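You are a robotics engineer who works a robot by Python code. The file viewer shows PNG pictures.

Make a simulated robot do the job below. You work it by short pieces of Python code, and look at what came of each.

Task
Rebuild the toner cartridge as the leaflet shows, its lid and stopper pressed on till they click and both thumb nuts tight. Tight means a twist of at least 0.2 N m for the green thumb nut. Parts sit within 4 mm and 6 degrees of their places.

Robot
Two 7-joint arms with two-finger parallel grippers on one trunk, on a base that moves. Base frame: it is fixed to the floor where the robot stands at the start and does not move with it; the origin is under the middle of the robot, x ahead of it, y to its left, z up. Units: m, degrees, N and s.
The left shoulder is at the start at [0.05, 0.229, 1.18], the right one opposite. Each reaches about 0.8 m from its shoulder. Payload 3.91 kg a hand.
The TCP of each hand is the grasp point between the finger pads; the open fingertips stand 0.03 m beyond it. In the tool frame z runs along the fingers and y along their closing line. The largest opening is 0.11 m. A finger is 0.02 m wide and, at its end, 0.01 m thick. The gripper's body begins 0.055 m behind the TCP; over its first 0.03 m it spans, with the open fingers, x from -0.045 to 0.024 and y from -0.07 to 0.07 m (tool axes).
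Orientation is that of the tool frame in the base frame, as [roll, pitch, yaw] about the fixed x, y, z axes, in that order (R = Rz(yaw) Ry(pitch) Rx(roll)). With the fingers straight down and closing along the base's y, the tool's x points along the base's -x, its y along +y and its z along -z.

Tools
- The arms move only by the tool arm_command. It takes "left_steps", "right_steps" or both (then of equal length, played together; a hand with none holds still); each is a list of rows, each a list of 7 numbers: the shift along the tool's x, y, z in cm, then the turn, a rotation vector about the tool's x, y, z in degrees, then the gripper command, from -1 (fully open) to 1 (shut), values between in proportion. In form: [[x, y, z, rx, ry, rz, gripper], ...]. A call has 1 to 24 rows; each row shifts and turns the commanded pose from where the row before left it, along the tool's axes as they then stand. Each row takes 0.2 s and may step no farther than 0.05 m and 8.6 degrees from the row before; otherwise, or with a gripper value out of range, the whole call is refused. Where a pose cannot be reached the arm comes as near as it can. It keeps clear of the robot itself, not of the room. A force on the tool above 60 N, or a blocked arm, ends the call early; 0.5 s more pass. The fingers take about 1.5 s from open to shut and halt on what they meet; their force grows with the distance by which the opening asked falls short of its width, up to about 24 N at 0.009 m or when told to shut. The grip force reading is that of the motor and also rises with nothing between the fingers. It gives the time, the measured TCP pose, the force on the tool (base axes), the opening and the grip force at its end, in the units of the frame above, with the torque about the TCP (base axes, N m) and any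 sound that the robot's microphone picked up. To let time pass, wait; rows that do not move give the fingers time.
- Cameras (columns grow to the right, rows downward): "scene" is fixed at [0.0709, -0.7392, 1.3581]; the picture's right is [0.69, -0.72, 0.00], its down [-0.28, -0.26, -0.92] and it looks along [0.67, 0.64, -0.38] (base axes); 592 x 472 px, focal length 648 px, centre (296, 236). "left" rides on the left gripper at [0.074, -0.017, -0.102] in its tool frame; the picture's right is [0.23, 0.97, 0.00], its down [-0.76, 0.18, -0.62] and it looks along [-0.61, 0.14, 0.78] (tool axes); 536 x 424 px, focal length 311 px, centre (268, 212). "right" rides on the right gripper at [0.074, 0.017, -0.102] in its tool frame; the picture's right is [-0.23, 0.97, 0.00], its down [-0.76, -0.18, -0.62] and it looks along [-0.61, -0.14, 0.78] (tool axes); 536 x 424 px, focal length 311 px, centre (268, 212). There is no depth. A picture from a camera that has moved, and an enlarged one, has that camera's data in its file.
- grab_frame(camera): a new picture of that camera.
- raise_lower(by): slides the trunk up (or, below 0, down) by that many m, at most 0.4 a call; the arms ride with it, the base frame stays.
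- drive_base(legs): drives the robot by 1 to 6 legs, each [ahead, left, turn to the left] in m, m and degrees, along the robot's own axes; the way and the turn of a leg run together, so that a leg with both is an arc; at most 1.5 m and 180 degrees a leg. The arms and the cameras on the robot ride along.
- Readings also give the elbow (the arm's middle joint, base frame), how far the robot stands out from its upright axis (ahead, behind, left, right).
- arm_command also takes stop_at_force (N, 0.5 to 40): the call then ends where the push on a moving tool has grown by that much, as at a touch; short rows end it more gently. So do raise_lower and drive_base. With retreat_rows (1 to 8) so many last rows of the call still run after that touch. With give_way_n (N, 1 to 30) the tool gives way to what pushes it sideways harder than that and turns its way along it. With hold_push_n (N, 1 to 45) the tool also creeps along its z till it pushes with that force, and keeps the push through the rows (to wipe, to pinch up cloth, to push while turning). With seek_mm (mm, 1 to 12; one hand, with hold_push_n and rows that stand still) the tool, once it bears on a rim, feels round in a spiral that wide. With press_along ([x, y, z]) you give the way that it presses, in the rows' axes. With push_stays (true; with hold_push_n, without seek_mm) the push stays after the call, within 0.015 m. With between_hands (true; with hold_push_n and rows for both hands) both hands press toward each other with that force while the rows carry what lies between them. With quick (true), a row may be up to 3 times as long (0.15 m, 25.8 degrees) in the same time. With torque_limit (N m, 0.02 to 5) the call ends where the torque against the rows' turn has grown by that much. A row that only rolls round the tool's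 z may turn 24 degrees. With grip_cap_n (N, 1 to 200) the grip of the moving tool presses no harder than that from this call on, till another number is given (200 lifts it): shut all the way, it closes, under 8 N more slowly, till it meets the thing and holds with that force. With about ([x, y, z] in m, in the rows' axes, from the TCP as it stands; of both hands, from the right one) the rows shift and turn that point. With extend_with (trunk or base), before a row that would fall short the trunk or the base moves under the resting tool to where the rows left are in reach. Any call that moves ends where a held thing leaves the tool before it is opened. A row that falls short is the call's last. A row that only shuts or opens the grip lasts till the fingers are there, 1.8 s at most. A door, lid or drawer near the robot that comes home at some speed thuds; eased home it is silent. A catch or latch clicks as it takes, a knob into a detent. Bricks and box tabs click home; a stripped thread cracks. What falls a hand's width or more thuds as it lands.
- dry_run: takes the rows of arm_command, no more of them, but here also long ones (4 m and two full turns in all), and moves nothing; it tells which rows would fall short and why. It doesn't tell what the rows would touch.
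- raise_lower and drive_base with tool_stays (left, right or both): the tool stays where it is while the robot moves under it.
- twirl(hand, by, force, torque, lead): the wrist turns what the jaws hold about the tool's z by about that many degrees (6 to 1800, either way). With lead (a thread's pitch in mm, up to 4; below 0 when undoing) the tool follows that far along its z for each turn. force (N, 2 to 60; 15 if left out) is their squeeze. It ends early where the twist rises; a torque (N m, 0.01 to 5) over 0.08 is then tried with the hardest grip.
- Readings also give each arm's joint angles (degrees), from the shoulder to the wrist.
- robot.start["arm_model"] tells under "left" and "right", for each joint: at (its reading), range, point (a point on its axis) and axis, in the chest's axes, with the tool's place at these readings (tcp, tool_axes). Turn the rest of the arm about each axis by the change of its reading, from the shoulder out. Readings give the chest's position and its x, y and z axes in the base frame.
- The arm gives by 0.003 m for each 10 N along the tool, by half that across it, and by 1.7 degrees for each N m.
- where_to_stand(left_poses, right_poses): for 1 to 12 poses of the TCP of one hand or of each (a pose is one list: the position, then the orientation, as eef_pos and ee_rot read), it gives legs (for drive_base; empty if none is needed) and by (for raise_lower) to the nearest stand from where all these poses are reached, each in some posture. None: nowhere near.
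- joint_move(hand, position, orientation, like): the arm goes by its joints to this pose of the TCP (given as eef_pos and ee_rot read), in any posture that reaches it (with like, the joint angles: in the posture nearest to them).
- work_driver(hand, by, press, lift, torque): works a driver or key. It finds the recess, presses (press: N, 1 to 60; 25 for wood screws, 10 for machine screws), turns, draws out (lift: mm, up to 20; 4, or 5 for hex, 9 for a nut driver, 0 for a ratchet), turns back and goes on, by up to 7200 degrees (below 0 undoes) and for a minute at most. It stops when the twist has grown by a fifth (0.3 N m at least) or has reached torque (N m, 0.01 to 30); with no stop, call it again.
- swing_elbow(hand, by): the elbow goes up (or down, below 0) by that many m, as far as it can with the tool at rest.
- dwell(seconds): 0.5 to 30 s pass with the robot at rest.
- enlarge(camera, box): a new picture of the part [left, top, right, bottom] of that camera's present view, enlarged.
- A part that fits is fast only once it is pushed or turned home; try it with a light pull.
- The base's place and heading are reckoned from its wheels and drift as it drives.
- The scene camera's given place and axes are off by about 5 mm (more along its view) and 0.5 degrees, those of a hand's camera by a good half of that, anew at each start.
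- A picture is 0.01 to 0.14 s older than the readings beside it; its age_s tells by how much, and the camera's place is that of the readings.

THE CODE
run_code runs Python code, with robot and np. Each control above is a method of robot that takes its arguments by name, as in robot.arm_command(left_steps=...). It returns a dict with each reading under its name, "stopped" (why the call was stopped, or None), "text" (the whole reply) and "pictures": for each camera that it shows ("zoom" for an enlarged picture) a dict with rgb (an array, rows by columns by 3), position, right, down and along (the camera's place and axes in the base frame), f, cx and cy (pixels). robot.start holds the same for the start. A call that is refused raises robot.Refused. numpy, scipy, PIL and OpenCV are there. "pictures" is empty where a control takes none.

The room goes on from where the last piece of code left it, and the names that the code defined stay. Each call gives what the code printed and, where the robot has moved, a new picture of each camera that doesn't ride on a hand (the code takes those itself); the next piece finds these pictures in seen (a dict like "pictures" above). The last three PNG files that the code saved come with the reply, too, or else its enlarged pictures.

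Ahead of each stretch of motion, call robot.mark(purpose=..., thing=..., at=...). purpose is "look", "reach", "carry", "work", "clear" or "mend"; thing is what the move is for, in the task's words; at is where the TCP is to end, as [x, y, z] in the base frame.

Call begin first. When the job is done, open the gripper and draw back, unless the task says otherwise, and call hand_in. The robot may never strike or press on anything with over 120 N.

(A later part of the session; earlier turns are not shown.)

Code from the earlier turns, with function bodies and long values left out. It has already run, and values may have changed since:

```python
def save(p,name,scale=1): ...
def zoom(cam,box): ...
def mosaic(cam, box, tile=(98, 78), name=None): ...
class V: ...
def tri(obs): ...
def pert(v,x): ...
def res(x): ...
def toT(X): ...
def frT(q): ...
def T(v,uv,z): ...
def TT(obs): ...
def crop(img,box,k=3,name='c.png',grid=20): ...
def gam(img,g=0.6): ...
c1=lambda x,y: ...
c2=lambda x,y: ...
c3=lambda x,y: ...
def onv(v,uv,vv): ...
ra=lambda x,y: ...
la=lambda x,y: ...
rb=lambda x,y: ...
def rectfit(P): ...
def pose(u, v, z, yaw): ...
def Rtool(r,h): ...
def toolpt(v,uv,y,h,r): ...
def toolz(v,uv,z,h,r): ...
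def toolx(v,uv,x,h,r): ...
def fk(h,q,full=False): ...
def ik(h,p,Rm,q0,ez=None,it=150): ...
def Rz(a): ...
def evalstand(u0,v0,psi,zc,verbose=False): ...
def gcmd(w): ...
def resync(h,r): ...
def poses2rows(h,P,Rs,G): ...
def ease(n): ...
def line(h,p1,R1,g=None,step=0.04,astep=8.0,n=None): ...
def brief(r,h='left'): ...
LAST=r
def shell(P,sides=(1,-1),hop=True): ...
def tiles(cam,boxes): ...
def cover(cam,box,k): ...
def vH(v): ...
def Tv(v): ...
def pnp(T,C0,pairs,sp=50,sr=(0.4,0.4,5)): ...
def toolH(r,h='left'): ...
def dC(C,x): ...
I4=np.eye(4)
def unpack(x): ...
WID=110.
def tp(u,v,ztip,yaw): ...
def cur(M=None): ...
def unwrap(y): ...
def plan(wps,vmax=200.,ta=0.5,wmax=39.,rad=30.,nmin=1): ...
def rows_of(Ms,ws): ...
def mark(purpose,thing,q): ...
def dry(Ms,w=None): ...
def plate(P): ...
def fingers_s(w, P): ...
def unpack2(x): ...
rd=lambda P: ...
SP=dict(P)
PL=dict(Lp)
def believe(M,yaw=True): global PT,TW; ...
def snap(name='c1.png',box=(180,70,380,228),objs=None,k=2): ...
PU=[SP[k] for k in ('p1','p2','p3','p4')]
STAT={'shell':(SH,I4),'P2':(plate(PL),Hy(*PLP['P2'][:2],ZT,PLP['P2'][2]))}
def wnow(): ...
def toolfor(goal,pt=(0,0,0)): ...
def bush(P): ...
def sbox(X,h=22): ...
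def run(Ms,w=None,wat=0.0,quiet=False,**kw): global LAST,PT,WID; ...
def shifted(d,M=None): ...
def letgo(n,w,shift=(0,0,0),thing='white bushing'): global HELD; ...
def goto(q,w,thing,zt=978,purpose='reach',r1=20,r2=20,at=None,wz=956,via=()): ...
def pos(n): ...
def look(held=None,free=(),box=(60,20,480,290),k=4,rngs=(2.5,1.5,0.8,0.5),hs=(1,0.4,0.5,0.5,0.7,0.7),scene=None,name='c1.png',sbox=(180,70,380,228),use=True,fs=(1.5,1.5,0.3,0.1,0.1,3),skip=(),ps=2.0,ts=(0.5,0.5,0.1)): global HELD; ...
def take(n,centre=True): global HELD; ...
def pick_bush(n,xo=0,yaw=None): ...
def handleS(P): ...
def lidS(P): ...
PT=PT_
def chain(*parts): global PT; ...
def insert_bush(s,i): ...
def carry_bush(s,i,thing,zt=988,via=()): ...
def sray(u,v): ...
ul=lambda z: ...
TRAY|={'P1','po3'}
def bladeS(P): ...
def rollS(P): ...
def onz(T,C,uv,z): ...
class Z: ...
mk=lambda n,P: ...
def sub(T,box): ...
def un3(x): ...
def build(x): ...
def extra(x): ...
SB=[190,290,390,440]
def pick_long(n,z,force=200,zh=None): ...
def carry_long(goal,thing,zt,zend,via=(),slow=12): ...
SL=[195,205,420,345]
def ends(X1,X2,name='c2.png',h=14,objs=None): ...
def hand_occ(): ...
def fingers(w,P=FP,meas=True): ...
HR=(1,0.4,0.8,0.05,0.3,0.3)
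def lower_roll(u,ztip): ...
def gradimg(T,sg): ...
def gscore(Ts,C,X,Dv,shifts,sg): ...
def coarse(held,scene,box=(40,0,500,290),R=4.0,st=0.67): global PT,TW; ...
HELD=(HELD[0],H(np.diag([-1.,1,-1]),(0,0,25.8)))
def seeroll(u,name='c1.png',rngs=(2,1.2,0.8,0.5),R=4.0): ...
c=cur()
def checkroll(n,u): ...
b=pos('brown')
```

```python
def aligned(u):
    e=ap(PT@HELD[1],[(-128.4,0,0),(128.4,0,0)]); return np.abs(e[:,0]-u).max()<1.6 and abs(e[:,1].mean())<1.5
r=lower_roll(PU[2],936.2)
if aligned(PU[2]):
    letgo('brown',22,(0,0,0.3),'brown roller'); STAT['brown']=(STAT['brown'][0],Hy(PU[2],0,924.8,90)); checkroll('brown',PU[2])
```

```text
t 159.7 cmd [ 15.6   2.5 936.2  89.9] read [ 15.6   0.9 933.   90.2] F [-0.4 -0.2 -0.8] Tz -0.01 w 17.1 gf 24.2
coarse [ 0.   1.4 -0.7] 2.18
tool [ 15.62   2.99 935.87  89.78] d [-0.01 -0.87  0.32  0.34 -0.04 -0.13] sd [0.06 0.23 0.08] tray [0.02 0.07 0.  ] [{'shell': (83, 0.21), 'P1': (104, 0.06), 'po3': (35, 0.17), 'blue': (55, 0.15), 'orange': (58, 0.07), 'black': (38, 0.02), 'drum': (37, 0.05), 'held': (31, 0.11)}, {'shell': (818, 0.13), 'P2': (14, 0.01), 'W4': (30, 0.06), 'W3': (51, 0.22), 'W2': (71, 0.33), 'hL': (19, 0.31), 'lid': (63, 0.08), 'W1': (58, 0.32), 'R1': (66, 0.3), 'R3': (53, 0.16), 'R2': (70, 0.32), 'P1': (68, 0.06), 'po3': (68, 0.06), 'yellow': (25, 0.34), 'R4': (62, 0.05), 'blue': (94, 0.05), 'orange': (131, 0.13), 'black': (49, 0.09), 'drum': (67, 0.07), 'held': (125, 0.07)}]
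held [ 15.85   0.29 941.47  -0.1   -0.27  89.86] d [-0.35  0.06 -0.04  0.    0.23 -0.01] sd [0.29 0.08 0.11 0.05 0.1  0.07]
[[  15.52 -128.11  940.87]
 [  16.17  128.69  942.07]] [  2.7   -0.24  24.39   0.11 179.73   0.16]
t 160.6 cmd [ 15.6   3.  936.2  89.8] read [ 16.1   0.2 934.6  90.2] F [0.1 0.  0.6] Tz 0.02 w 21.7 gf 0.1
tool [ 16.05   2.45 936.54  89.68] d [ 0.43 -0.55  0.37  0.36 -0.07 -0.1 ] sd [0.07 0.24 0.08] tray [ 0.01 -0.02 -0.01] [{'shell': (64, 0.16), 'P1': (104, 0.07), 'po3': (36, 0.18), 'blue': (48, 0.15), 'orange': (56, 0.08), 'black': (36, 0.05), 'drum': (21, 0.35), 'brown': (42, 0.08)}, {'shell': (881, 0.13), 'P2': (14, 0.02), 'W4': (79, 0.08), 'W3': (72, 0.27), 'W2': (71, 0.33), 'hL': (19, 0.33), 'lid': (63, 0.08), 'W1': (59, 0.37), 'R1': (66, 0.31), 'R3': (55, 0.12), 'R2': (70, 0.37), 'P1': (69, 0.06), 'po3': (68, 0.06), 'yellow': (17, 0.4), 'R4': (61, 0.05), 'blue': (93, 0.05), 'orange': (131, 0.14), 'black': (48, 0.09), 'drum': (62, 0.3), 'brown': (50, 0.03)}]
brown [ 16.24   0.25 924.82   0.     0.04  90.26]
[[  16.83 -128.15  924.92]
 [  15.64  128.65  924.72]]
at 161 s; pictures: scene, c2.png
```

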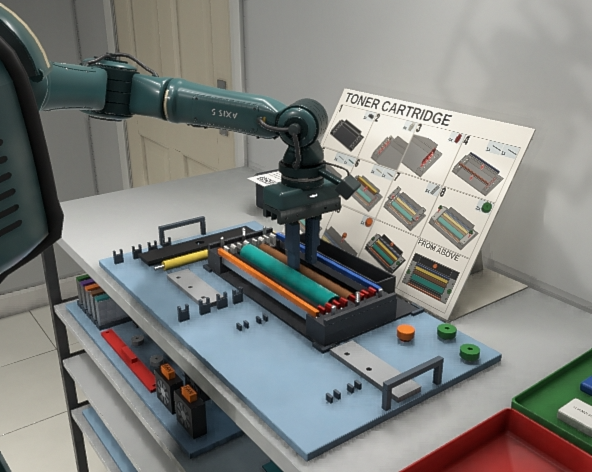

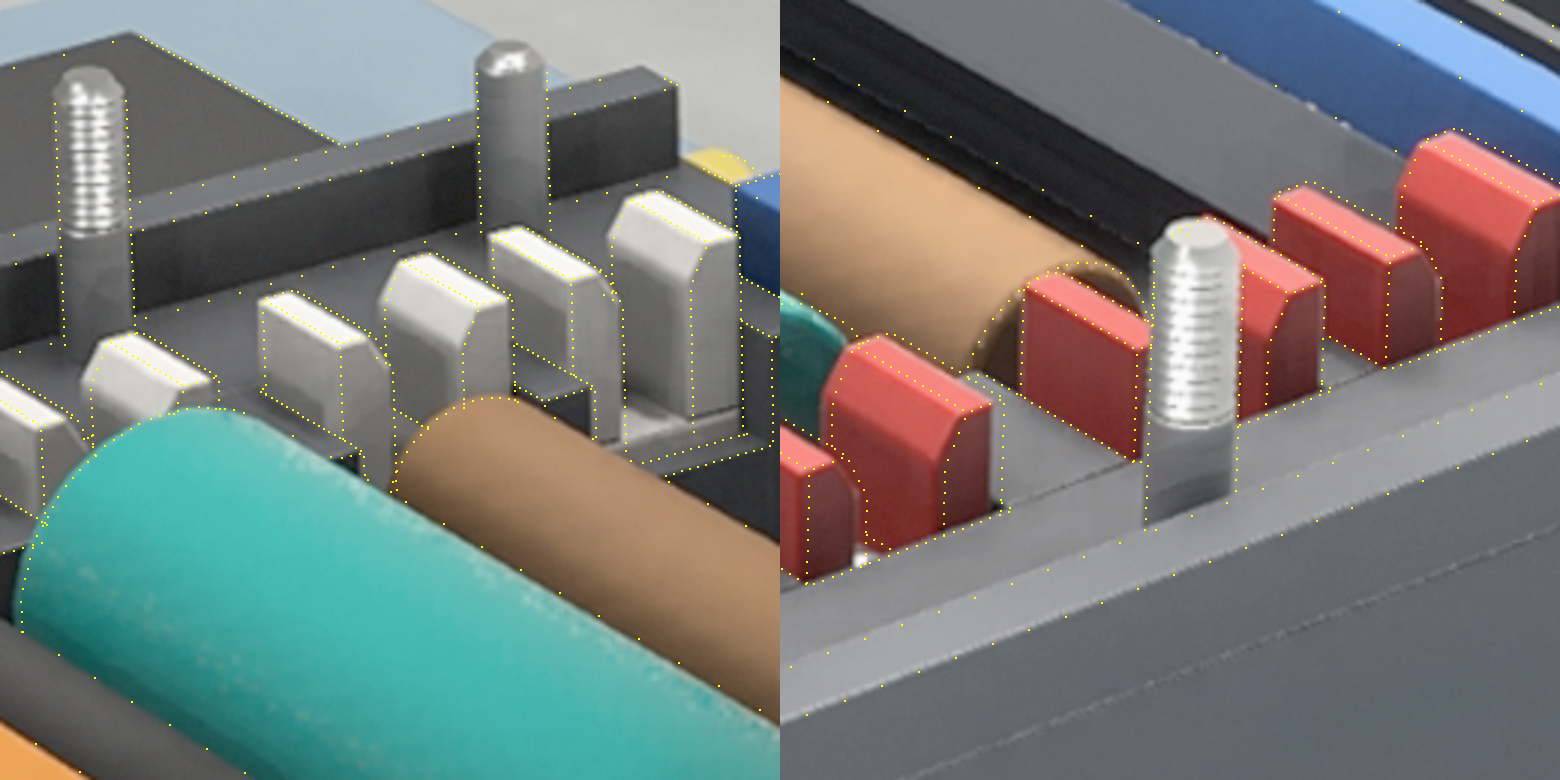

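```python
b=pos('yellow'); c=cur()
dry(plan([(c[0],c[1],972,c[3]),(b[0],b[1],972,b[3]),(b[0],b[1],898,b[3])]))
goto((b[0],b[1],926,b[3]),22,'yellow roller',at=(b[0],b[1],898),zt=974,wz=944,r1=14,r2=14)
coarse(None,None,R=3.4)
look(free=['yellow','lid'],rngs=(2,1.2,0.8,0.5),scene=[150,215,300,290],box=(20,0,500,290),sbox=(60,0,490,340),fs=(1,1,0.3,0.05,0.05,0.3)); print(LAST['left_joint angles'])
```

```text
16 every row is in reach
t 164.2 cmd [-16.  191.7 926.    0.2] read [-17.2 191.5 922.9   0.8] F [ 0.2  0.2 -0.3] Tz -0.05 w 22.3 gf 0.0
coarse [-0.1 -2.1 -0.1] 1.8
tool [-16.83 189.99 926.45   0.23] d [-0.78  0.39  0.5  -0.05 -0.02  0.05] sd [0.06 0.05 0.09] tray [0.13 0.58 0.03] [{'shell': (262, 0.09), 'W4': (37, 0.14), 'W3': (65, 0.24), 'W2': (75, 0.24), 'hL': (41, 0.12), 'po1': (28, 0.04), 'lid': (37, 0.05), 'W1': (74, 0.21), 'yellow': (52, 0.07), 'orange': (22, 0.35), 'black': (36, 0.1), 'drum': (52, 0.14), 'brown': (20, 0.08)}, {'shell': (402, 0.12), 'W4': (81, 0.11), 'W3': (74, 0.25), 'W2': (73, 0.27), 'hL': (144, 0.1), 'po1': (49, 0.18), 'po2': (19, 0.04), 'lid': (90, 0.15), 'W1': (60, 0.3), 'P1': (123, 0.06), 'yellow': (100, 0.09), 'blue': (35, 0.05), 'orange': (88, 0.09), 'black': (39, 0.09), 'drum': (36, 0.09), 'brown': (26, 0.03)}]
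lid [-36.62 235.96 893.2    0.02   0.08   0.78]
yellow [-15.6  191.59 902.48  -0.     0.03   0.22]
[51.8, 93.4, -73.6, 96.9, -90.4, 68.0, -151.1]
at 164 s; pictures: scene, c1.png
```

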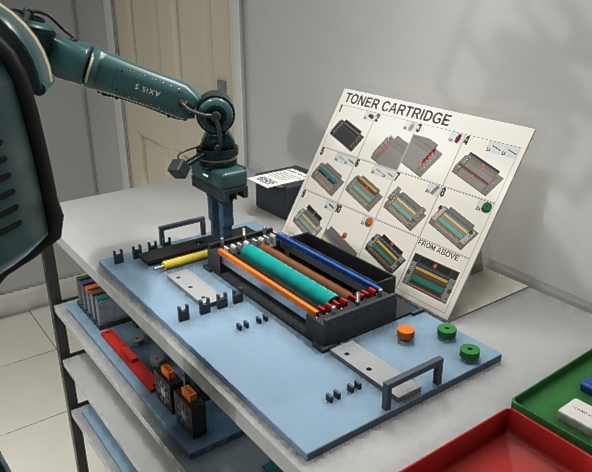

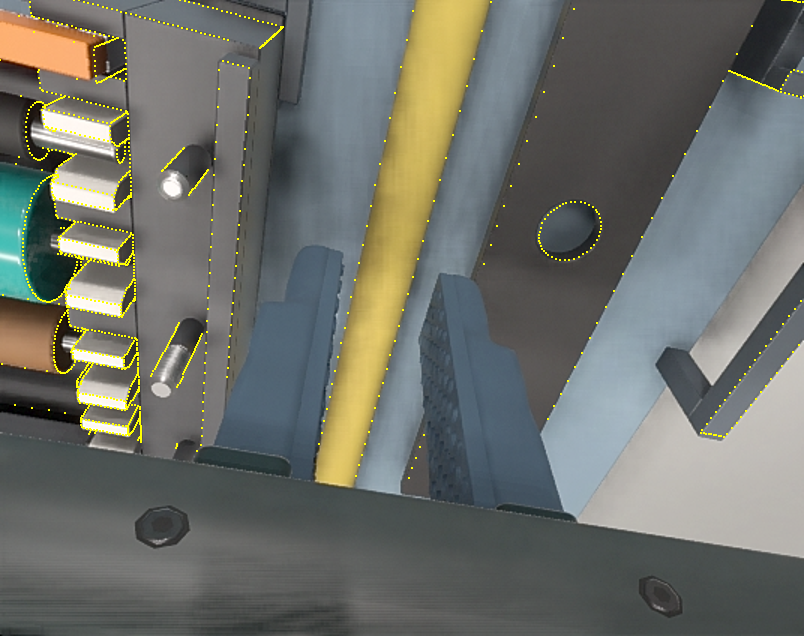

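```python
if pick_long('yellow',898.3,zh=918):
    c=cur(); g=toolfor((PU[3],0,952,90)); mark('carry','yellow roller',(g[0],g[1],938.5))
    Ms=chain(([(c[0],c[1],c[2]+8,c[3])],dict(vmax=40,ta=0.2)),([(c[0],c[1],978,c[3],14),(g[0],g[1],978,g[3],14),g],dict(vmax=160,ta=0.5)))
    E=np.array([ap(M@HELD[1],[(-128,0,0),(128,0,0)]) for M in Ms]); print(len(Ms),E[:,:,0].max(),[np.round(cur(M)[1:],0).tolist() for M in Ms[2:9]])
    r=run(Ms); seeroll(PU[3])
```

```text
t 166.0 cmd [-15.6 191.6 898.3   0.2] read [-16.7 190.  897.4   0.9] F [-0.3  0.3 -0.1] Tz -0.03 w 22.3 gf 0.1
t 166.5 cmd [-15.6 191.6 898.3   0.2] read [-16.8 190.1 897.4   0.9] F [-0.   0.8 -0.2] Tz 0.01 w 14.7 gf 24.4
19 116.86717008599678 [[192.0, 913.0, 0.0], [192.0, 931.0, 0.0], [192.0, 961.0, 0.0], [180.0, 978.0, 6.0], [164.0, 978.0, 13.0], [147.0, 978.0, 21.0], [131.0, 978.0, 29.0]]
t 170.8 cmd [ 38.6  -0.  947.8  90. ] read [ 39.8  -2.2 945.4  90.3] F [-0.5 -1.1 -0.4] Tz 0.0 w 14.6 gf 24.4
coarse [ 0.   3.4 -1.3] 2.05
tool [ 38.72   1.36 946.19  89.75] d [ 0.1  -2.   -0.31  0.27  0.12 -0.25] sd [0.07 0.24 0.08] tray [-0.11 -0.5  -0.01] [{'shell': (93, 0.05), 'P1': (111, 0.06), 'po3': (5, 0.21), 'blue': (19, 0.23), 'orange': (58, 0.08), 'black': (52, 0.02), 'drum': (39, 0.15), 'brown': (36, 0.22), 'held': (31, 0.07)}, {'shell': (849, 0.14), 'P2': (14, 0.03), 'W4': (62, 0.09), 'W3': (72, 0.25), 'W2': (72, 0.28), 'hL': (19, 0.31), 'lid': (64, 0.1), 'W1': (59, 0.31), 'R1': (66, 0.32), 'R3': (55, 0.11), 'R2': (70, 0.32), 'P1': (68, 0.07), 'po3': (68, 0.06), 'R4': (62, 0.05), 'blue': (39, 0.08), 'orange': (131, 0.13), 'black': (49, 0.09), 'drum': (67, 0.06), 'brown': (56, 0.05), 'held': (145, 0.08)}]
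held [ 38.79   0.78 950.19   0.12  -0.11  89.83] d [-0.71 -0.13 -0.18 -0.    0.16  0.08] sd [0.28 0.07 0.1  0.05 0.08 0.06]
[[  38.41 -127.62  949.94]
 [  39.17  129.18  950.44]] [  0.59  -0.07  26.     0.12 179.89  -0.19]
at 171 s; pictures: scene, c1.png, c2.png
```

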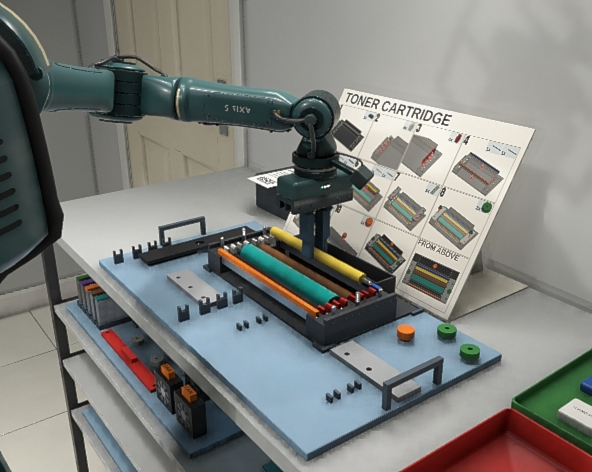

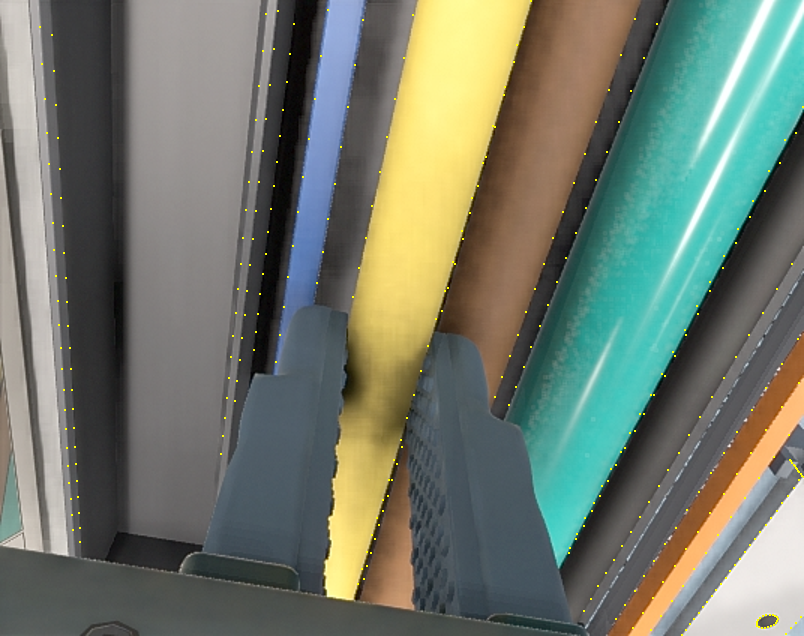

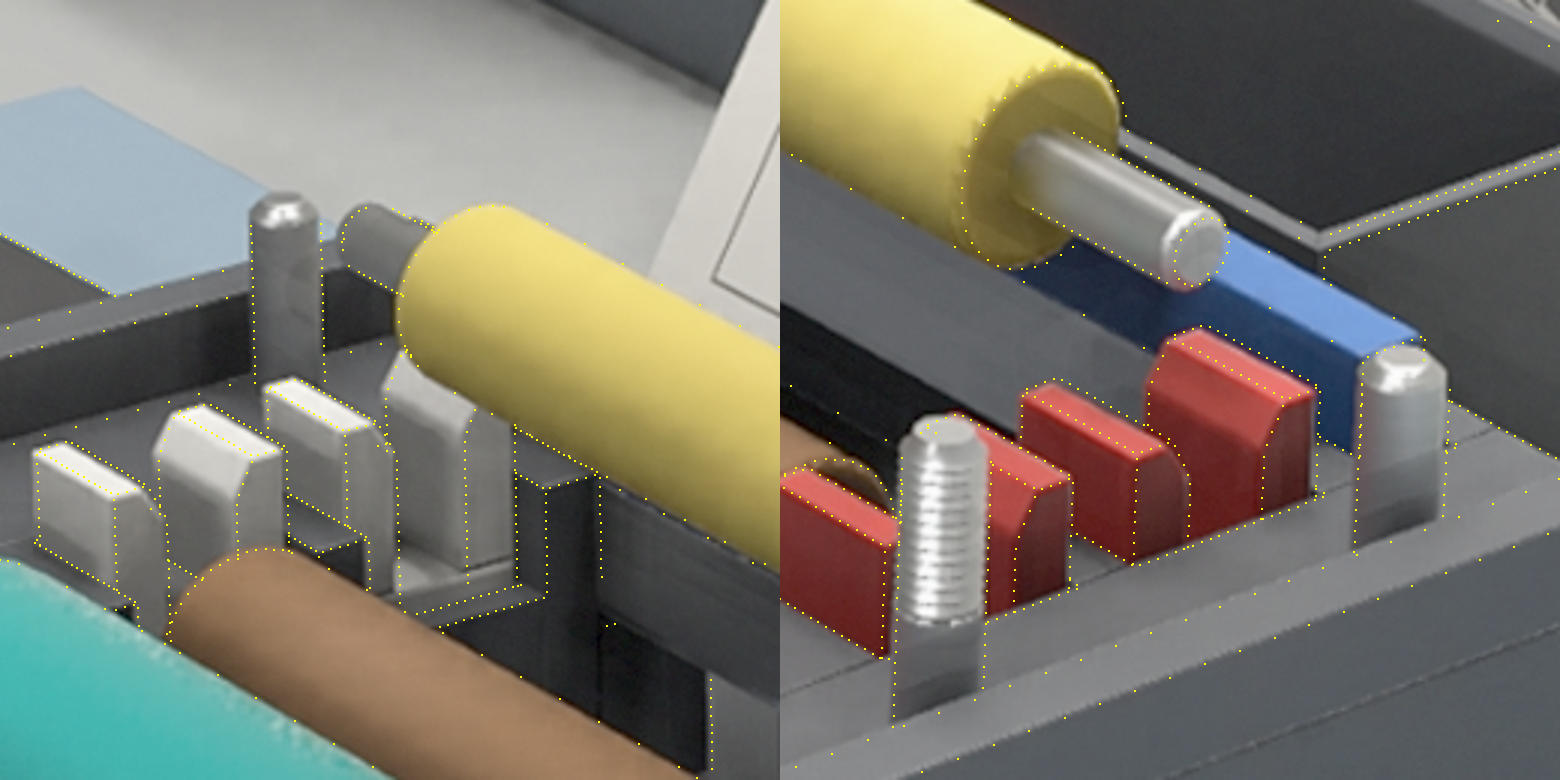

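```python
r=lower_roll(PU[3],938.1)
if aligned(PU[3]):
    letgo('yellow',20,(0,0,0.3),'yellow roller'); STAT['yellow']=(STAT['yellow'][0],Hy(PU[3],0,924.8,90)); checkroll('yellow',PU[3])
```

```text
t 172.0 cmd [ 38.5   0.6 938.1  89.9] read [ 38.8  -1.2 935.8  90.4] F [-0.7 -0.4 -0.1] Tz -0.01 w 14.6 gf 24.1
coarse [ 0.  -0.7  0.7] 1.9
tool [ 38.6    0.29 938.47  90.2 ] d [ 0.04  0.36 -0.32  0.31  0.14  0.28] sd [0.06 0.25 0.08] tray [-0.03 -0.07 -0.01] [{'shell': (92, 0.05), 'P1': (101, 0.06), 'po3': (2, 0.26), 'blue': (18, 0.24), 'orange': (52, 0.06), 'black': (51, 0.04), 'drum': (39, 0.14), 'brown': (35, 0.17), 'held': (31, 0.07)}, {'shell': (874, 0.13), 'P2': (14, 0.01), 'W4': (49, 0.12), 'W3': (73, 0.23), 'W2': (71, 0.29), 'hL': (19, 0.34), 'lid': (64, 0.09), 'W1': (59, 0.31), 'R1': (57, 0.31), 'R3': (55, 0.11), 'R2': (70, 0.32), 'P1': (69, 0.06), 'po3': (68, 0.07), 'R4': (61, 0.05), 'blue': (41, 0.07), 'orange': (131, 0.13), 'black': (49, 0.09), 'drum': (67, 0.07), 'brown': (56, 0.06), 'held': (147, 0.09)}]
held [ 38.64  -0.48 942.44   0.26  -0.15  90.28] d [-0.33 -0.04 -0.03 -0.    0.27  0.  ] sd [0.28 0.07 0.1  0.05 0.08 0.07]
[[  39.28 -128.88  942.11]
 [  38.01  127.92  942.77]] [  0.78  -0.04  26.03   0.13 179.85  -0.4 ]
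t 173.0 cmd [ 38.6   0.3 938.8  90.2] read [ 38.6  -2.6 937.1  90.7] F [ 0.7  1.3 -0.5] Tz 0.03 w 19.7 gf 0.0
tool [ 38.69   0.21 939.45  90.19] d [ 0.1  -0.08  0.68  0.3   0.13 -0.01] sd [0.07 0.26 0.08] tray [-0.    0.    0.01] [{'shell': (81, 0.05), 'P1': (103, 0.06), 'po3': (3, 0.26), 'blue': (16, 0.15), 'orange': (53, 0.07), 'black': (49, 0.01), 'drum': (37, 0.13), 'brown': (40, 0.18), 'yellow': (39, 0.05)}, {'shell': (844, 0.12), 'P2': (14, 0.02), 'W4': (71, 0.11), 'W3': (72, 0.26), 'W2': (71, 0.27), 'hL': (19, 0.32), 'lid': (64, 0.09), 'W1': (59, 0.32), 'R1': (66, 0.25), 'R3': (55, 0.11), 'R2': (70, 0.33), 'P1': (69, 0.05), 'po3': (68, 0.06), 'R4': (62, 0.06), 'blue': (105, 0.05), 'orange': (132, 0.14), 'black': (49, 0.08), 'drum': (67, 0.07), 'brown': (56, 0.1), 'yellow': (52, 0.02)}]
yellow [ 38.84  -0.32 924.93   0.    -0.1   89.86]
[[  38.52 -128.72  924.71]
 [  39.16  128.08  925.15]]
at 173 s; pictures: scene, c2.png
```

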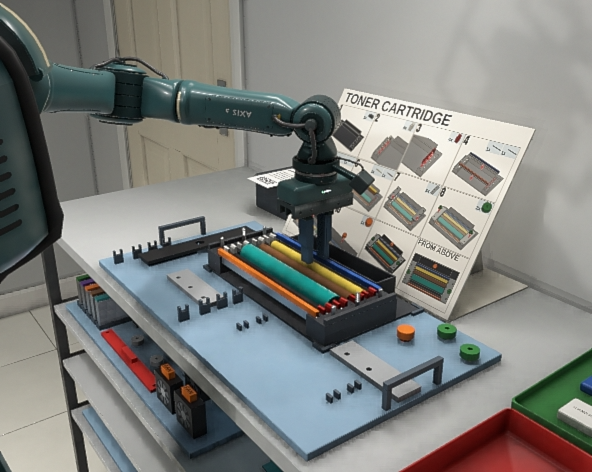

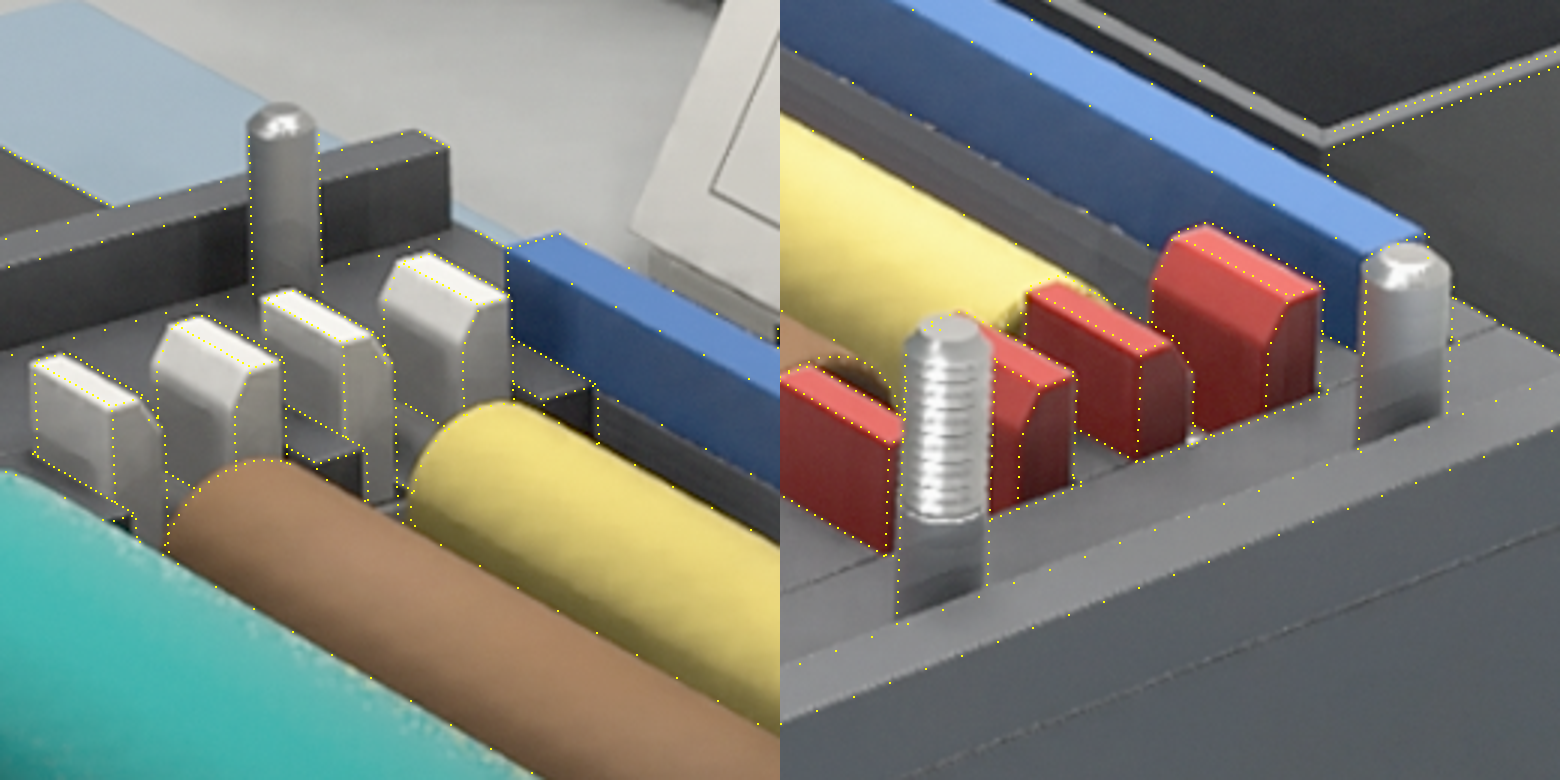

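```python
YC=PL['W']/2-PL['hx']
def plate_grip(n):
    M=STAT[n][1]; p=ap(M,(0,YC,0)); return p[0],p[1],(ypr(M)[5]+180)%360
u_,v_,y_=plate_grip('P1')
goto((u_,v_,922,y_),49,'keeper plate',at=(u_,v_,896),zt=966,wz=944,r1=14,r2=16)
coarse(None,None,R=3.4)
look(free=['P1'],rngs=(2,1.2,0.8,0.5),scene=[150,250,260,325],box=(20,0,500,290),sbox=(60,0,490,340),fs=(1,1,0.3,0.05,0.05,0.5),name='c3.png')
def take(n,centre=True,yc=0):
    global HELD
    sh,M=STAT.pop(n); TRAY.discard(n); M=inv(PT)@M
    if centre:
        M=H(np.round(M[:3,:3]),(M[0,3],0,M[2,3])); M[1,3]-=ap(M,(0,yc,0))[1]
    HELD=(sh,M)
def pick_plate(n):
    u_,v_,y_=plate_grip(n)
    r=run(plan([(u_,v_,913,y_,4),(u_,v_,895.8,y_)],vmax=35,ta=0.4),stop_at_force=4)
    if r['stopped']: return False
    r=run([PT],0,grip_cap_n=200); take(n,yc=YC); return True
HPL=(1.2,0.4,1,1,0.5,0.4)
def seeplate(s,name='c1.png',R=4.0):
    sb=sbox((0,s*138,950),h=30); coarse(HELD,sb,R=R)
    look(HELD,scene=sb,hs=HPL,rngs=(2,1.2,0.8,0.5),box=(40,0,500,290),sbox=(110,0,440,261),name=name)
    print(ap(PT@HELD[1],[(k*PL['hp'],0,0) for k in (-1,0,1)]).round(2),xH(HELD[1]).round(2)); ends((-41,s*145,950),(41,s*145,950))
if pick_plate('P1'):
    c=cur(); g=toolfor((0,SP['vp'],962,180)); goto(g,WID,'keeper plate',zt=978,purpose='carry',r1=20,r2=10,at=(g[0],g[1],940.6))
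    seeplate(1)
```

```text
t 175.2 cmd [-119.2   97.2  922.    89.6] read [-121.7   94.4  920.4   90.1] F [ 0.4  0.2 -0.7] Tz 0.0 w 48.7 gf 0.1
coarse [-0.1 -0.7  0.6] 2.35
tool [-118.96   96.08  922.41   89.73] d [ 0.25 -0.38 -0.21  0.17  0.09  0.13] sd [0.12 0.2  0.2 ] tray [-0.03 -0.08 -0.01] [{'shell': (117, 0.11), 'W2': (83, 0.36), 'W1': (27, 0.35), 'P1': (172, 0.06), 'orange': (45, 0.14), 'black': (48, 0.14), 'drum': (20, 0.03)}, {'shell': (65, 0.09), 'W2': (23, 0.37), 'lid': (12, 0.08), 'W1': (1, 0.24), 'P1': (144, 0.03), 'po3': (67, 0.08), 'orange': (52, 0.12), 'black': (24, 0.09), 'drum': (4, 0.08)}]
P1 [-127.06   97.17  893.55    0.03    0.05  -90.43]
t 176.8 cmd [-119.2   97.1  895.8   89.6] read [-121.4   94.6  894.5   89.7] F [ 0.5  0.1 -0.2] Tz -0.01 w 48.7 gf 0.0
t 177.4 cmd [-119.2   97.1  895.8   89.6] read [-121.3   94.6  894.6   89.7] F [ 1.3 -0.2  0.2] Tz -0.01 w 36.9 gf 23.9
t 181.0 cmd [  0.  137.3 964.2   0. ] read [ -0.2 136.3 961.4   0.5] F [-0.9  0.2 -0.3] Tz 0.01 w 36.9 gf 23.8
coarse [ 0.7  0.  -2. ] 2.16
tool [  0.84 136.7  962.87  -0.08] d [ 0.15 -0.6   0.61  0.31  0.08 -0.08] sd [0.09 0.09 0.12] tray [-0.06  0.32  0.01] [{'shell': (70, 0.08), 'lid': (48, 0.03), 'blue': (31, 0.05), 'orange': (1, 0.31), 'black': (43, 0.06), 'drum': (67, 0.1), 'brown': (35, 0.15), 'yellow': (26, 0.02), 'held': (150, 0.06)}, {'shell': (379, 0.09), 'W4': (71, 0.1), 'W3': (74, 0.23), 'W2': (73, 0.35), 'hL': (36, 0.19), 'lid': (41, 0.13), 'W1': (60, 0.25), 'blue': (42, 0.05), 'orange': (61, 0.16), 'black': (31, 0.08), 'drum': (39, 0.08), 'brown': (30, 0.08), 'yellow': (28, 0.02), 'held': (184, 0.05)}]
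held [   0.58  144.63  960.08   -0.58   -0.19 -179.73] d [ 0.22  0.09 -0.58 -0.28 -0.12  0.35] sd [0.08 0.05 0.13 0.15 0.09 0.06]
[[ 42.23 144.83 959.94]
 [  0.58 144.63 960.08]
 [-41.06 144.44 960.22]] [  0.27   7.93  32.78 179.41  -0.55  -0.31]
at 181 s; pictures: scene, c3.png, c1.png, c2.png
```

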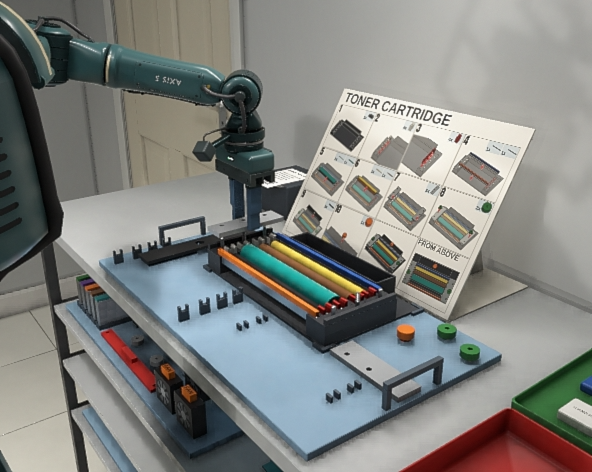

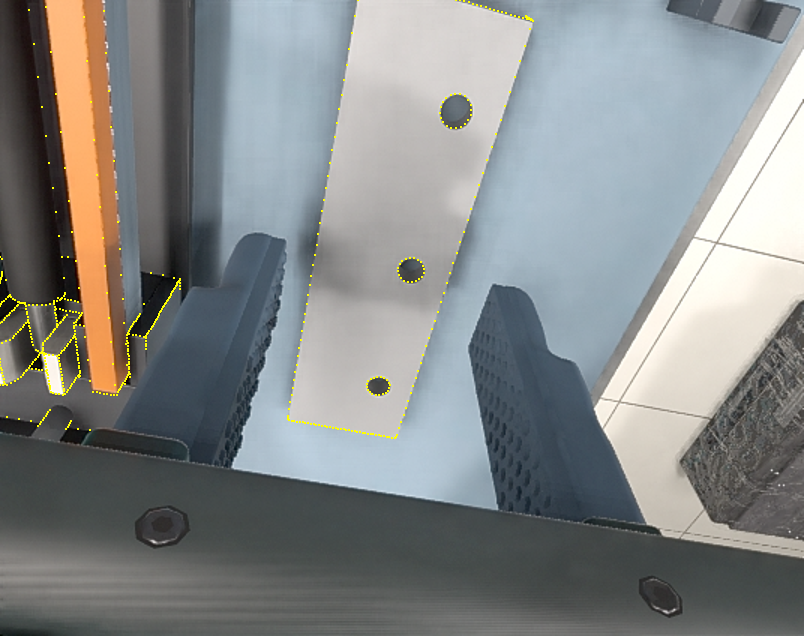

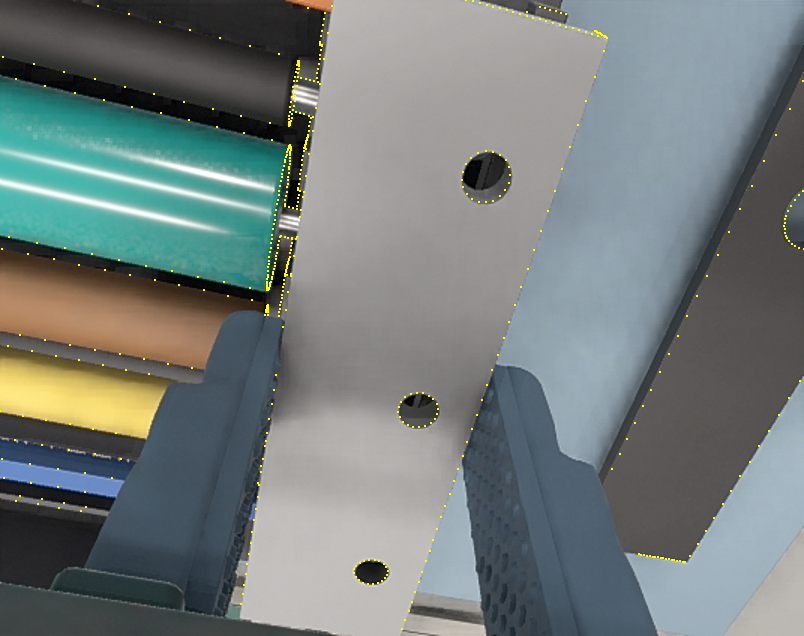

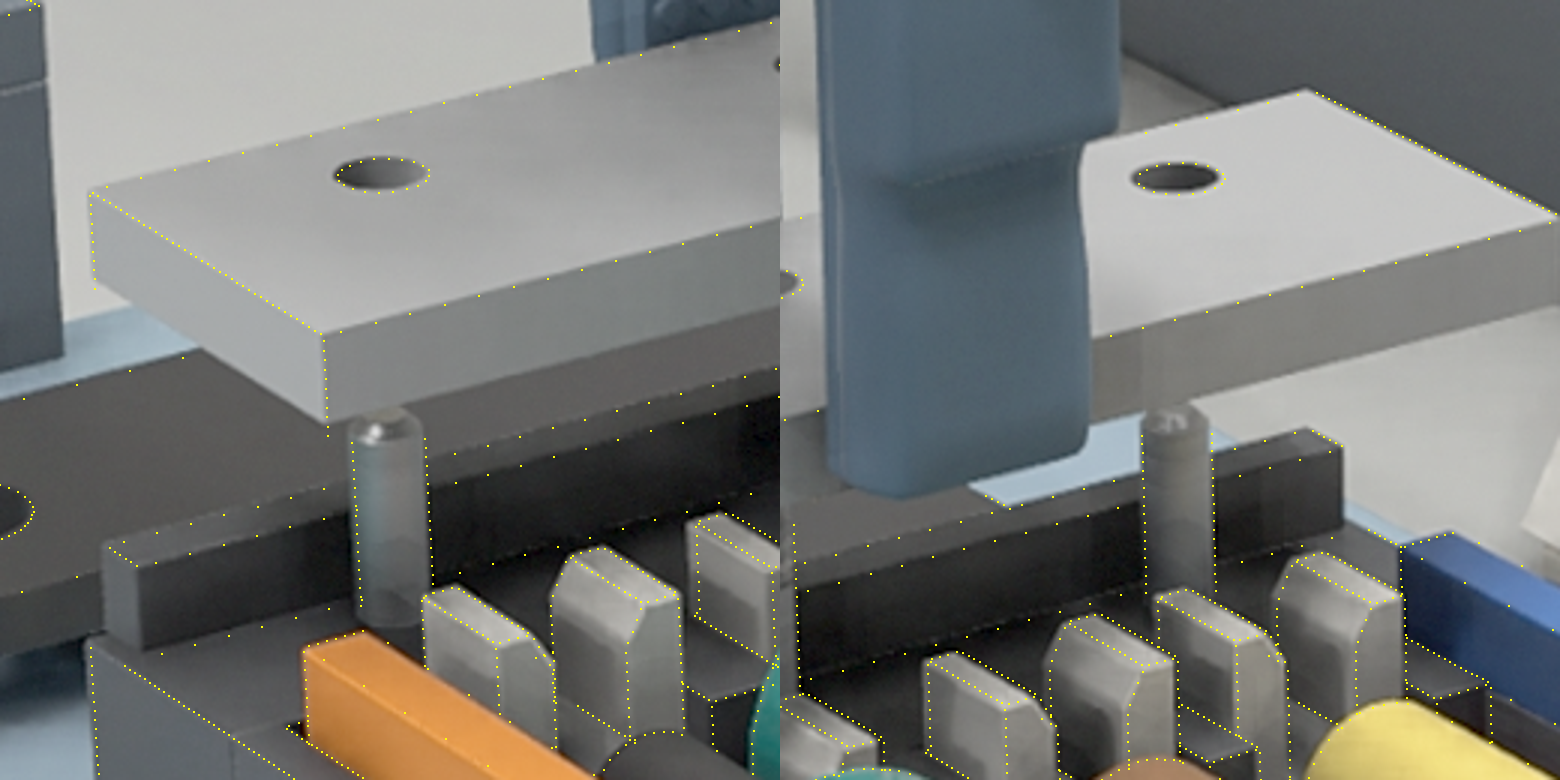

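```python
def lower_plate(s):
    yw=180 if s>0 else 0; vv=SP['vp'] if s>0 else -SP['vp']+0.3
    g=toolfor((0,vv,957,yw)); g2=toolfor((0,vv,936.9,yw))
    r=run(plan([(*g,1.2),g2],vmax=16,ta=0.35),stop_at_force=4); seeplate(s,R=2.7); return r
r=lower_plate(1)
```

```text
t 183.3 cmd [  0.2 137.2 939.7  -0.4] read [ -0.9 135.3 938.   -0.1] F [ 0.4 -0.3 -1.5] Tz 0.01 w 36.9 gf 24.0
coarse [-0.7  1.3  0.6] 1.99
tool [ -0.39 137.97 940.71  -0.59] d [ 0.08 -0.54  0.37  0.22 -0.03 -0.23] sd [0.07 0.08 0.13] tray [ 0.03  0.37 -0.02] [{'shell': (56, 0.07), 'lid': (47, 0.02), 'blue': (26, 0.04), 'orange': (3, 0.17), 'black': (43, 0.05), 'drum': (54, 0.08), 'brown': (25, 0.07), 'yellow': (23, 0.06), 'held': (141, 0.05)}, {'shell': (224, 0.08), 'W4': (34, 0.1), 'W3': (27, 0.15), 'W2': (34, 0.43), 'hL': (35, 0.05), 'lid': (45, 0.13), 'W1': (15, 0.22), 'blue': (32, 0.05), 'orange': (54, 0.15), 'black': (30, 0.06), 'drum': (39, 0.05), 'brown': (30, 0.09), 'yellow': (28, 0.02), 'held': (176, 0.05)}]
held [ -0.32 145.85 937.85  -0.7   -0.18 179.78] d [-0.25  0.18 -0.11  0.1  -0.01  0.01] sd [0.07 0.05 0.13 0.15 0.1  0.06]
[[ 41.33 145.69 937.72]
 [ -0.32 145.85 937.85]
 [-41.96 146.01 937.97]] [  0.01   7.89  32.86 179.29  -0.57  -0.28]
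at 183 s; pictures: scene, c1.png, c2.png
```

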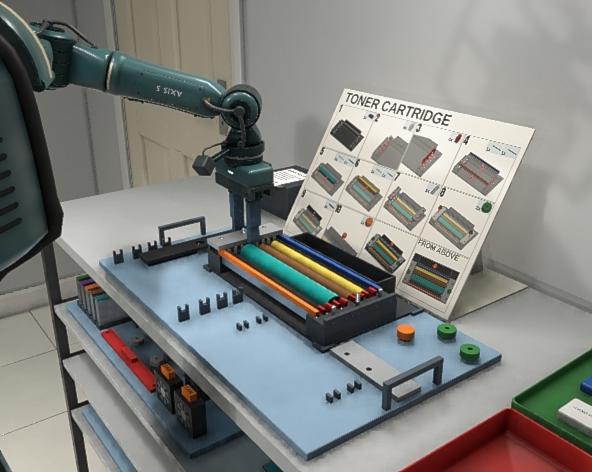

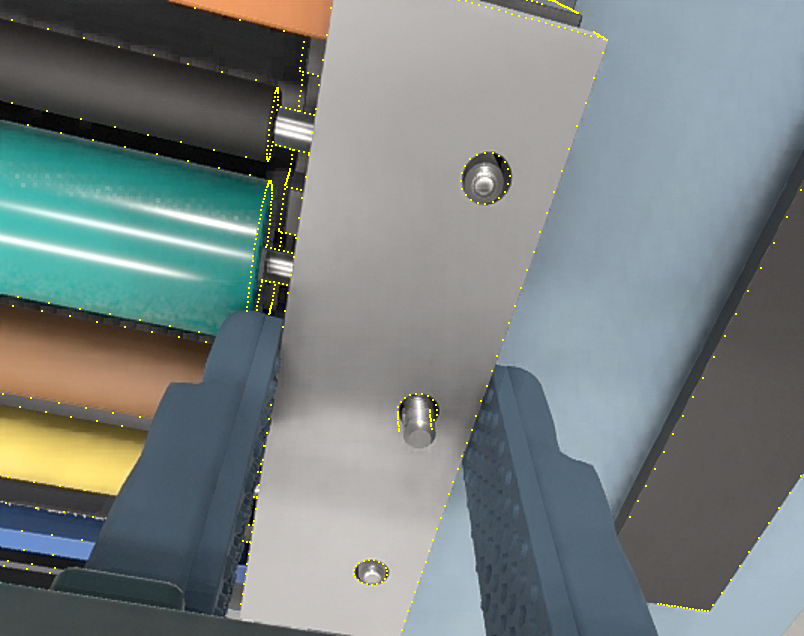

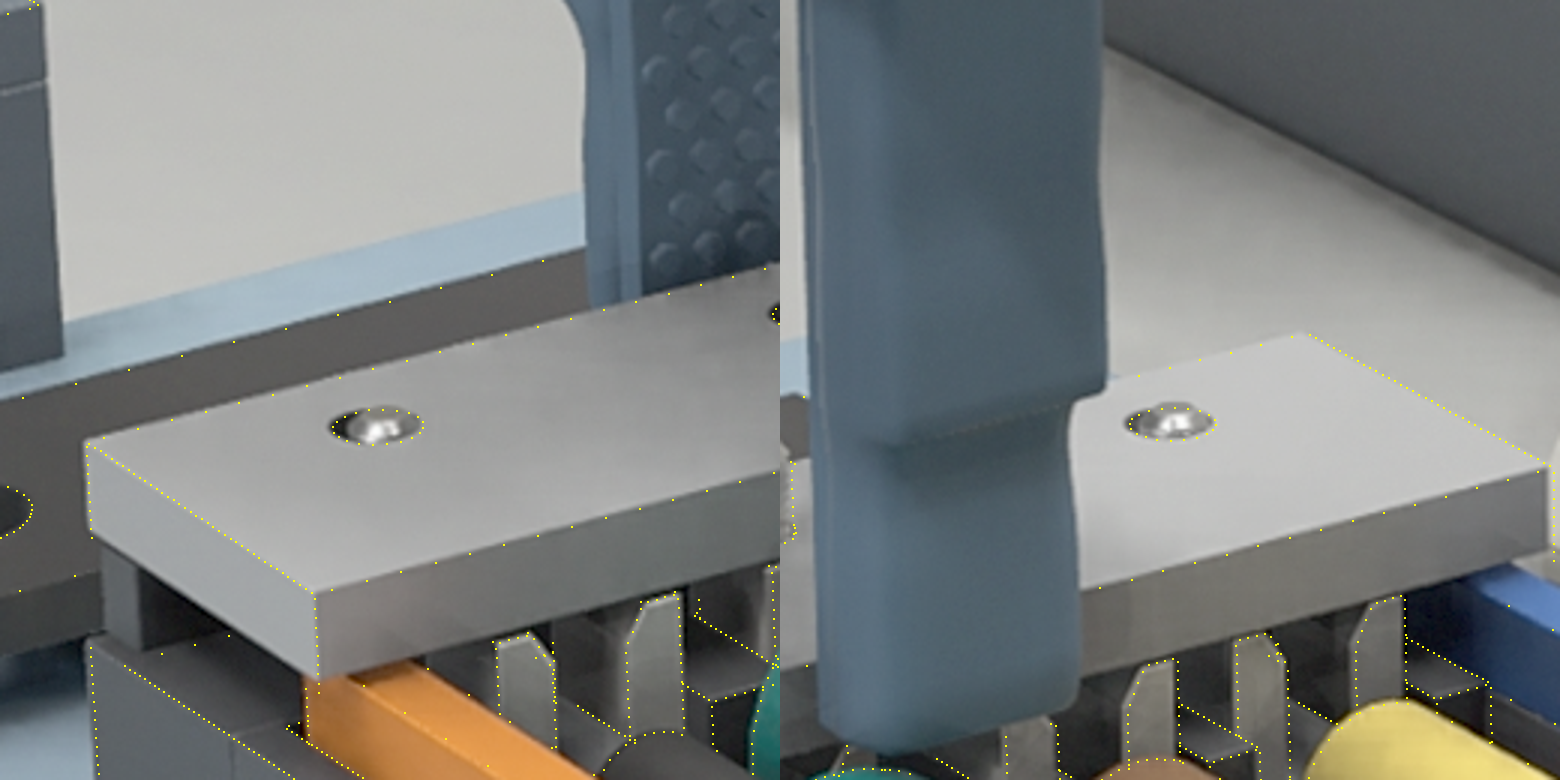

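```python
letgo('P1',43,(0,-0.3,0),'keeper plate'); STAT['P1']=(STAT['P1'][0],Hy(-0.3,145.6,937.3,179.8))
u_,v_,y_=plate_grip('P2')
goto((u_,v_,924,y_),49,'keeper plate',at=(u_,v_,896),zt=976,wz=950,r1=14,r2=16)
STAT['hR']=(handleS(dict(u0=-86.7,u1=3.5,v0=-288.,v1=-296.,z=930.)),I4.copy()); TRAY.add('hR')
coarse(None,None,R=3.4)
look(free=['P2','hR'],rngs=(2,1.2,0.8,0.5),scene=[310,310,460,415],box=(20,0,500,290),sbox=(60,0,490,340),fs=(1,1,0.3,0.05,0.05,0.5),name='c3.png')
print(ap(STAT['P2'][1],[(-62.5,0,0),(62.5,0,0)]),ap(STAT['hR'][1],[(-46,-288,930)]))
```

```text
t 184.7 cmd [ -0.4 137.7 940.7  -0.6] read [ -1.5 136.  939.   -0.3] F [-0.2 -0.8 -0.1] Tz 0.01 w 43.2 gf 0.1
t 188.2 cmd [ -45.9 -230.   924.    89.8] read [ -45.  -232.1  921.1   89.8] F [ 0.9 -0.1 -0.5] Tz 0.03 w 49.3 gf 0.1
coarse [1.3 2.  0.6] 3.2
tool [ -45.08 -227.84  923.6    89.62] d [-0.51  0.21 -1.02  0.04 -0.02 -0.15] sd [0.2  0.18 0.25] tray [-0.01  0.02 -0.01] [{'shell': (22, 0.04), 'P2': (160, 0.07), 'hR': (53, 0.04)}, {'shell': (106, 0.06), 'P2': (139, 0.03), 'R4': (10, 0.16), 'orange': (9, 0.36), 'black': (3, 0.03), 'hR': (136, 0.15)}]
P2 [ -53.94 -230.57  893.38   -0.01    0.    -90.23]
hR [ 0.25  0.67 -0.25  0.03 -0.    0.07]
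[[ -53.6944 -168.0674  893.3791]
 [ -54.1925 -293.0664  893.3782]] [[ -45.4058 -287.9488  929.572 ]]
at 188 s; pictures: scene, c3.png
```

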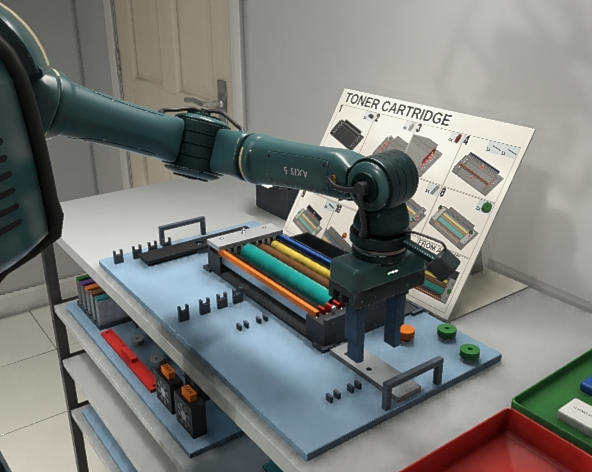

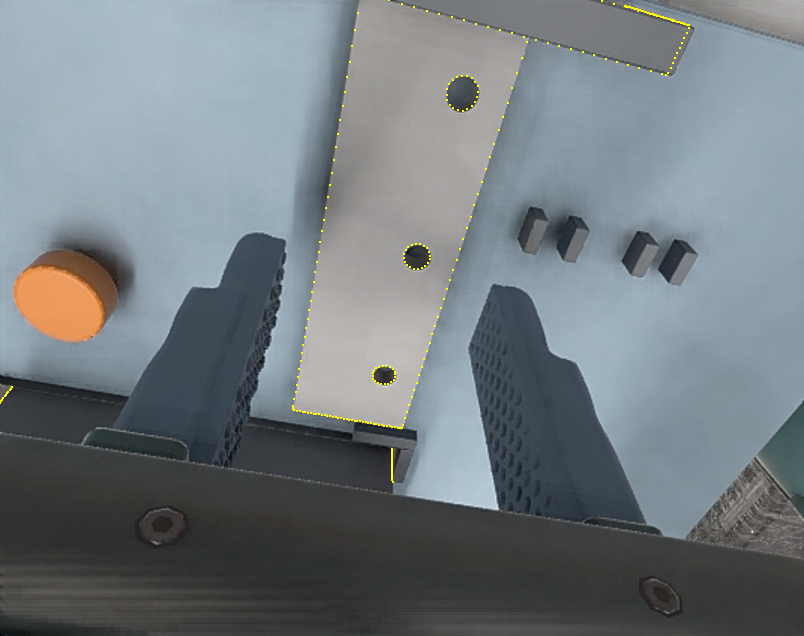

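```python
u_,v_,y_=plate_grip('P2')
r=run(plan([(u_,v_,914,y_,4),(u_,v_,895.9,y_)],vmax=30,ta=0.4),43.5,stop_at_force=4)
if not r['stopped']:
    r=run([PT],0,grip_cap_n=200); take('P2',yc=YC)
    c=cur(); g=toolfor((0,-SP['vp']+0.3,962,0)); mark('carry','keeper plate',(g[0],g[1],940.6)); print(g)
    Ms=chain(([(c[0],c[1],c[2]+9,c[3],3),(c[0],c[1]+8.7,c[2]+12,c[3],3),(c[0],c[1]+8.7,943,c[3])],dict(vmax=40,ta=0.25)))
    r=run(Ms,stop_at_force=5)
    if not r['stopped']:
        Ms=plan([(c[0],c[1]+8.7,978,c[3],14),(g[0],g[1],978,g[3],10),g]); dry(Ms)
        r=run(Ms); seeplate(-1); print(LAST['left_joint angles'])
```

```text
t 190.2 cmd [ -46.1 -230.6  895.9   89.8] read [ -45.8 -232.7  892.3   90. ] F [ 0.5 -0.3  0.1] Tz 0.04 w 43.0 gf 0.0
t 190.7 cmd [ -46.1 -230.6  895.9   89.8] read [ -45.9 -232.8  892.8   90. ] F [ 0.3  0.2 -0.2] Tz 0.0 w 37.1 gf 24.2
[  -0.0002 -136.978   964.5213  180.    ]
t 193.2 cmd [ -46.1 -221.9  943.    89.8] read [ -44.2 -222.9  939.4   90. ] F [ 0.4  0.2 -0.7] Tz 0.0 w 37.1 gf 23.7
15 every row is in reach
t 196.6 cmd [  -0.  -137.   964.5  180. ] read [  -1.  -139.9  961.7 -179.7] F [0.5 0.2 0.6] Tz -0.02 w 37.1 gf 24.1
coarse [-2.  -0.7 -1.3] 2.0
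tool [  -1.37 -138.11  963.24 -179.67] d [ 0.62 -0.48  0.04  0.24  0.08  0.33] sd [0.1  0.09 0.16] tray [-0.04 -0.56  0.01] [{'shell': (46, 0.09), 'po3': (1, 0.22), 'orange': (31, 0.14), 'black': (27, 0.01), 'drum': (47, 0.29), 'brown': (51, 0.18), 'yellow': (39, 0.05), 'hR': (100, 0.06), 'held': (152, 0.09)}, {'shell': (343, 0.1), 'R1': (29, 0.21), 'R3': (33, 0.08), 'R2': (47, 0.24), 'R4': (52, 0.09), 'blue': (49, 0.07), 'orange': (29, 0.16), 'black': (13, 0.03), 'drum': (13, 0.08), 'brown': (17, 0.11), 'yellow': (21, 0.01), 'held': (172, 0.04)}]
held [  -0.95 -145.7   960.67    0.52   -0.16    0.23] d [ 0.42  0.11 -0.02  0.27 -0.24 -0.1 ] sd [0.08 0.05 0.14 0.17 0.11 0.06]
[[ -42.59 -145.86  960.56]
 [  -0.95 -145.7   960.67]
 [  40.69 -145.53  960.78]] [   0.38    7.59   32.57 -179.48   -0.16    0.24]
[57.8, 44.0, -57.5, 95.1, -112.2, 100.4, 67.4]
at 197 s; pictures: scene, c1.png, c2.png
```

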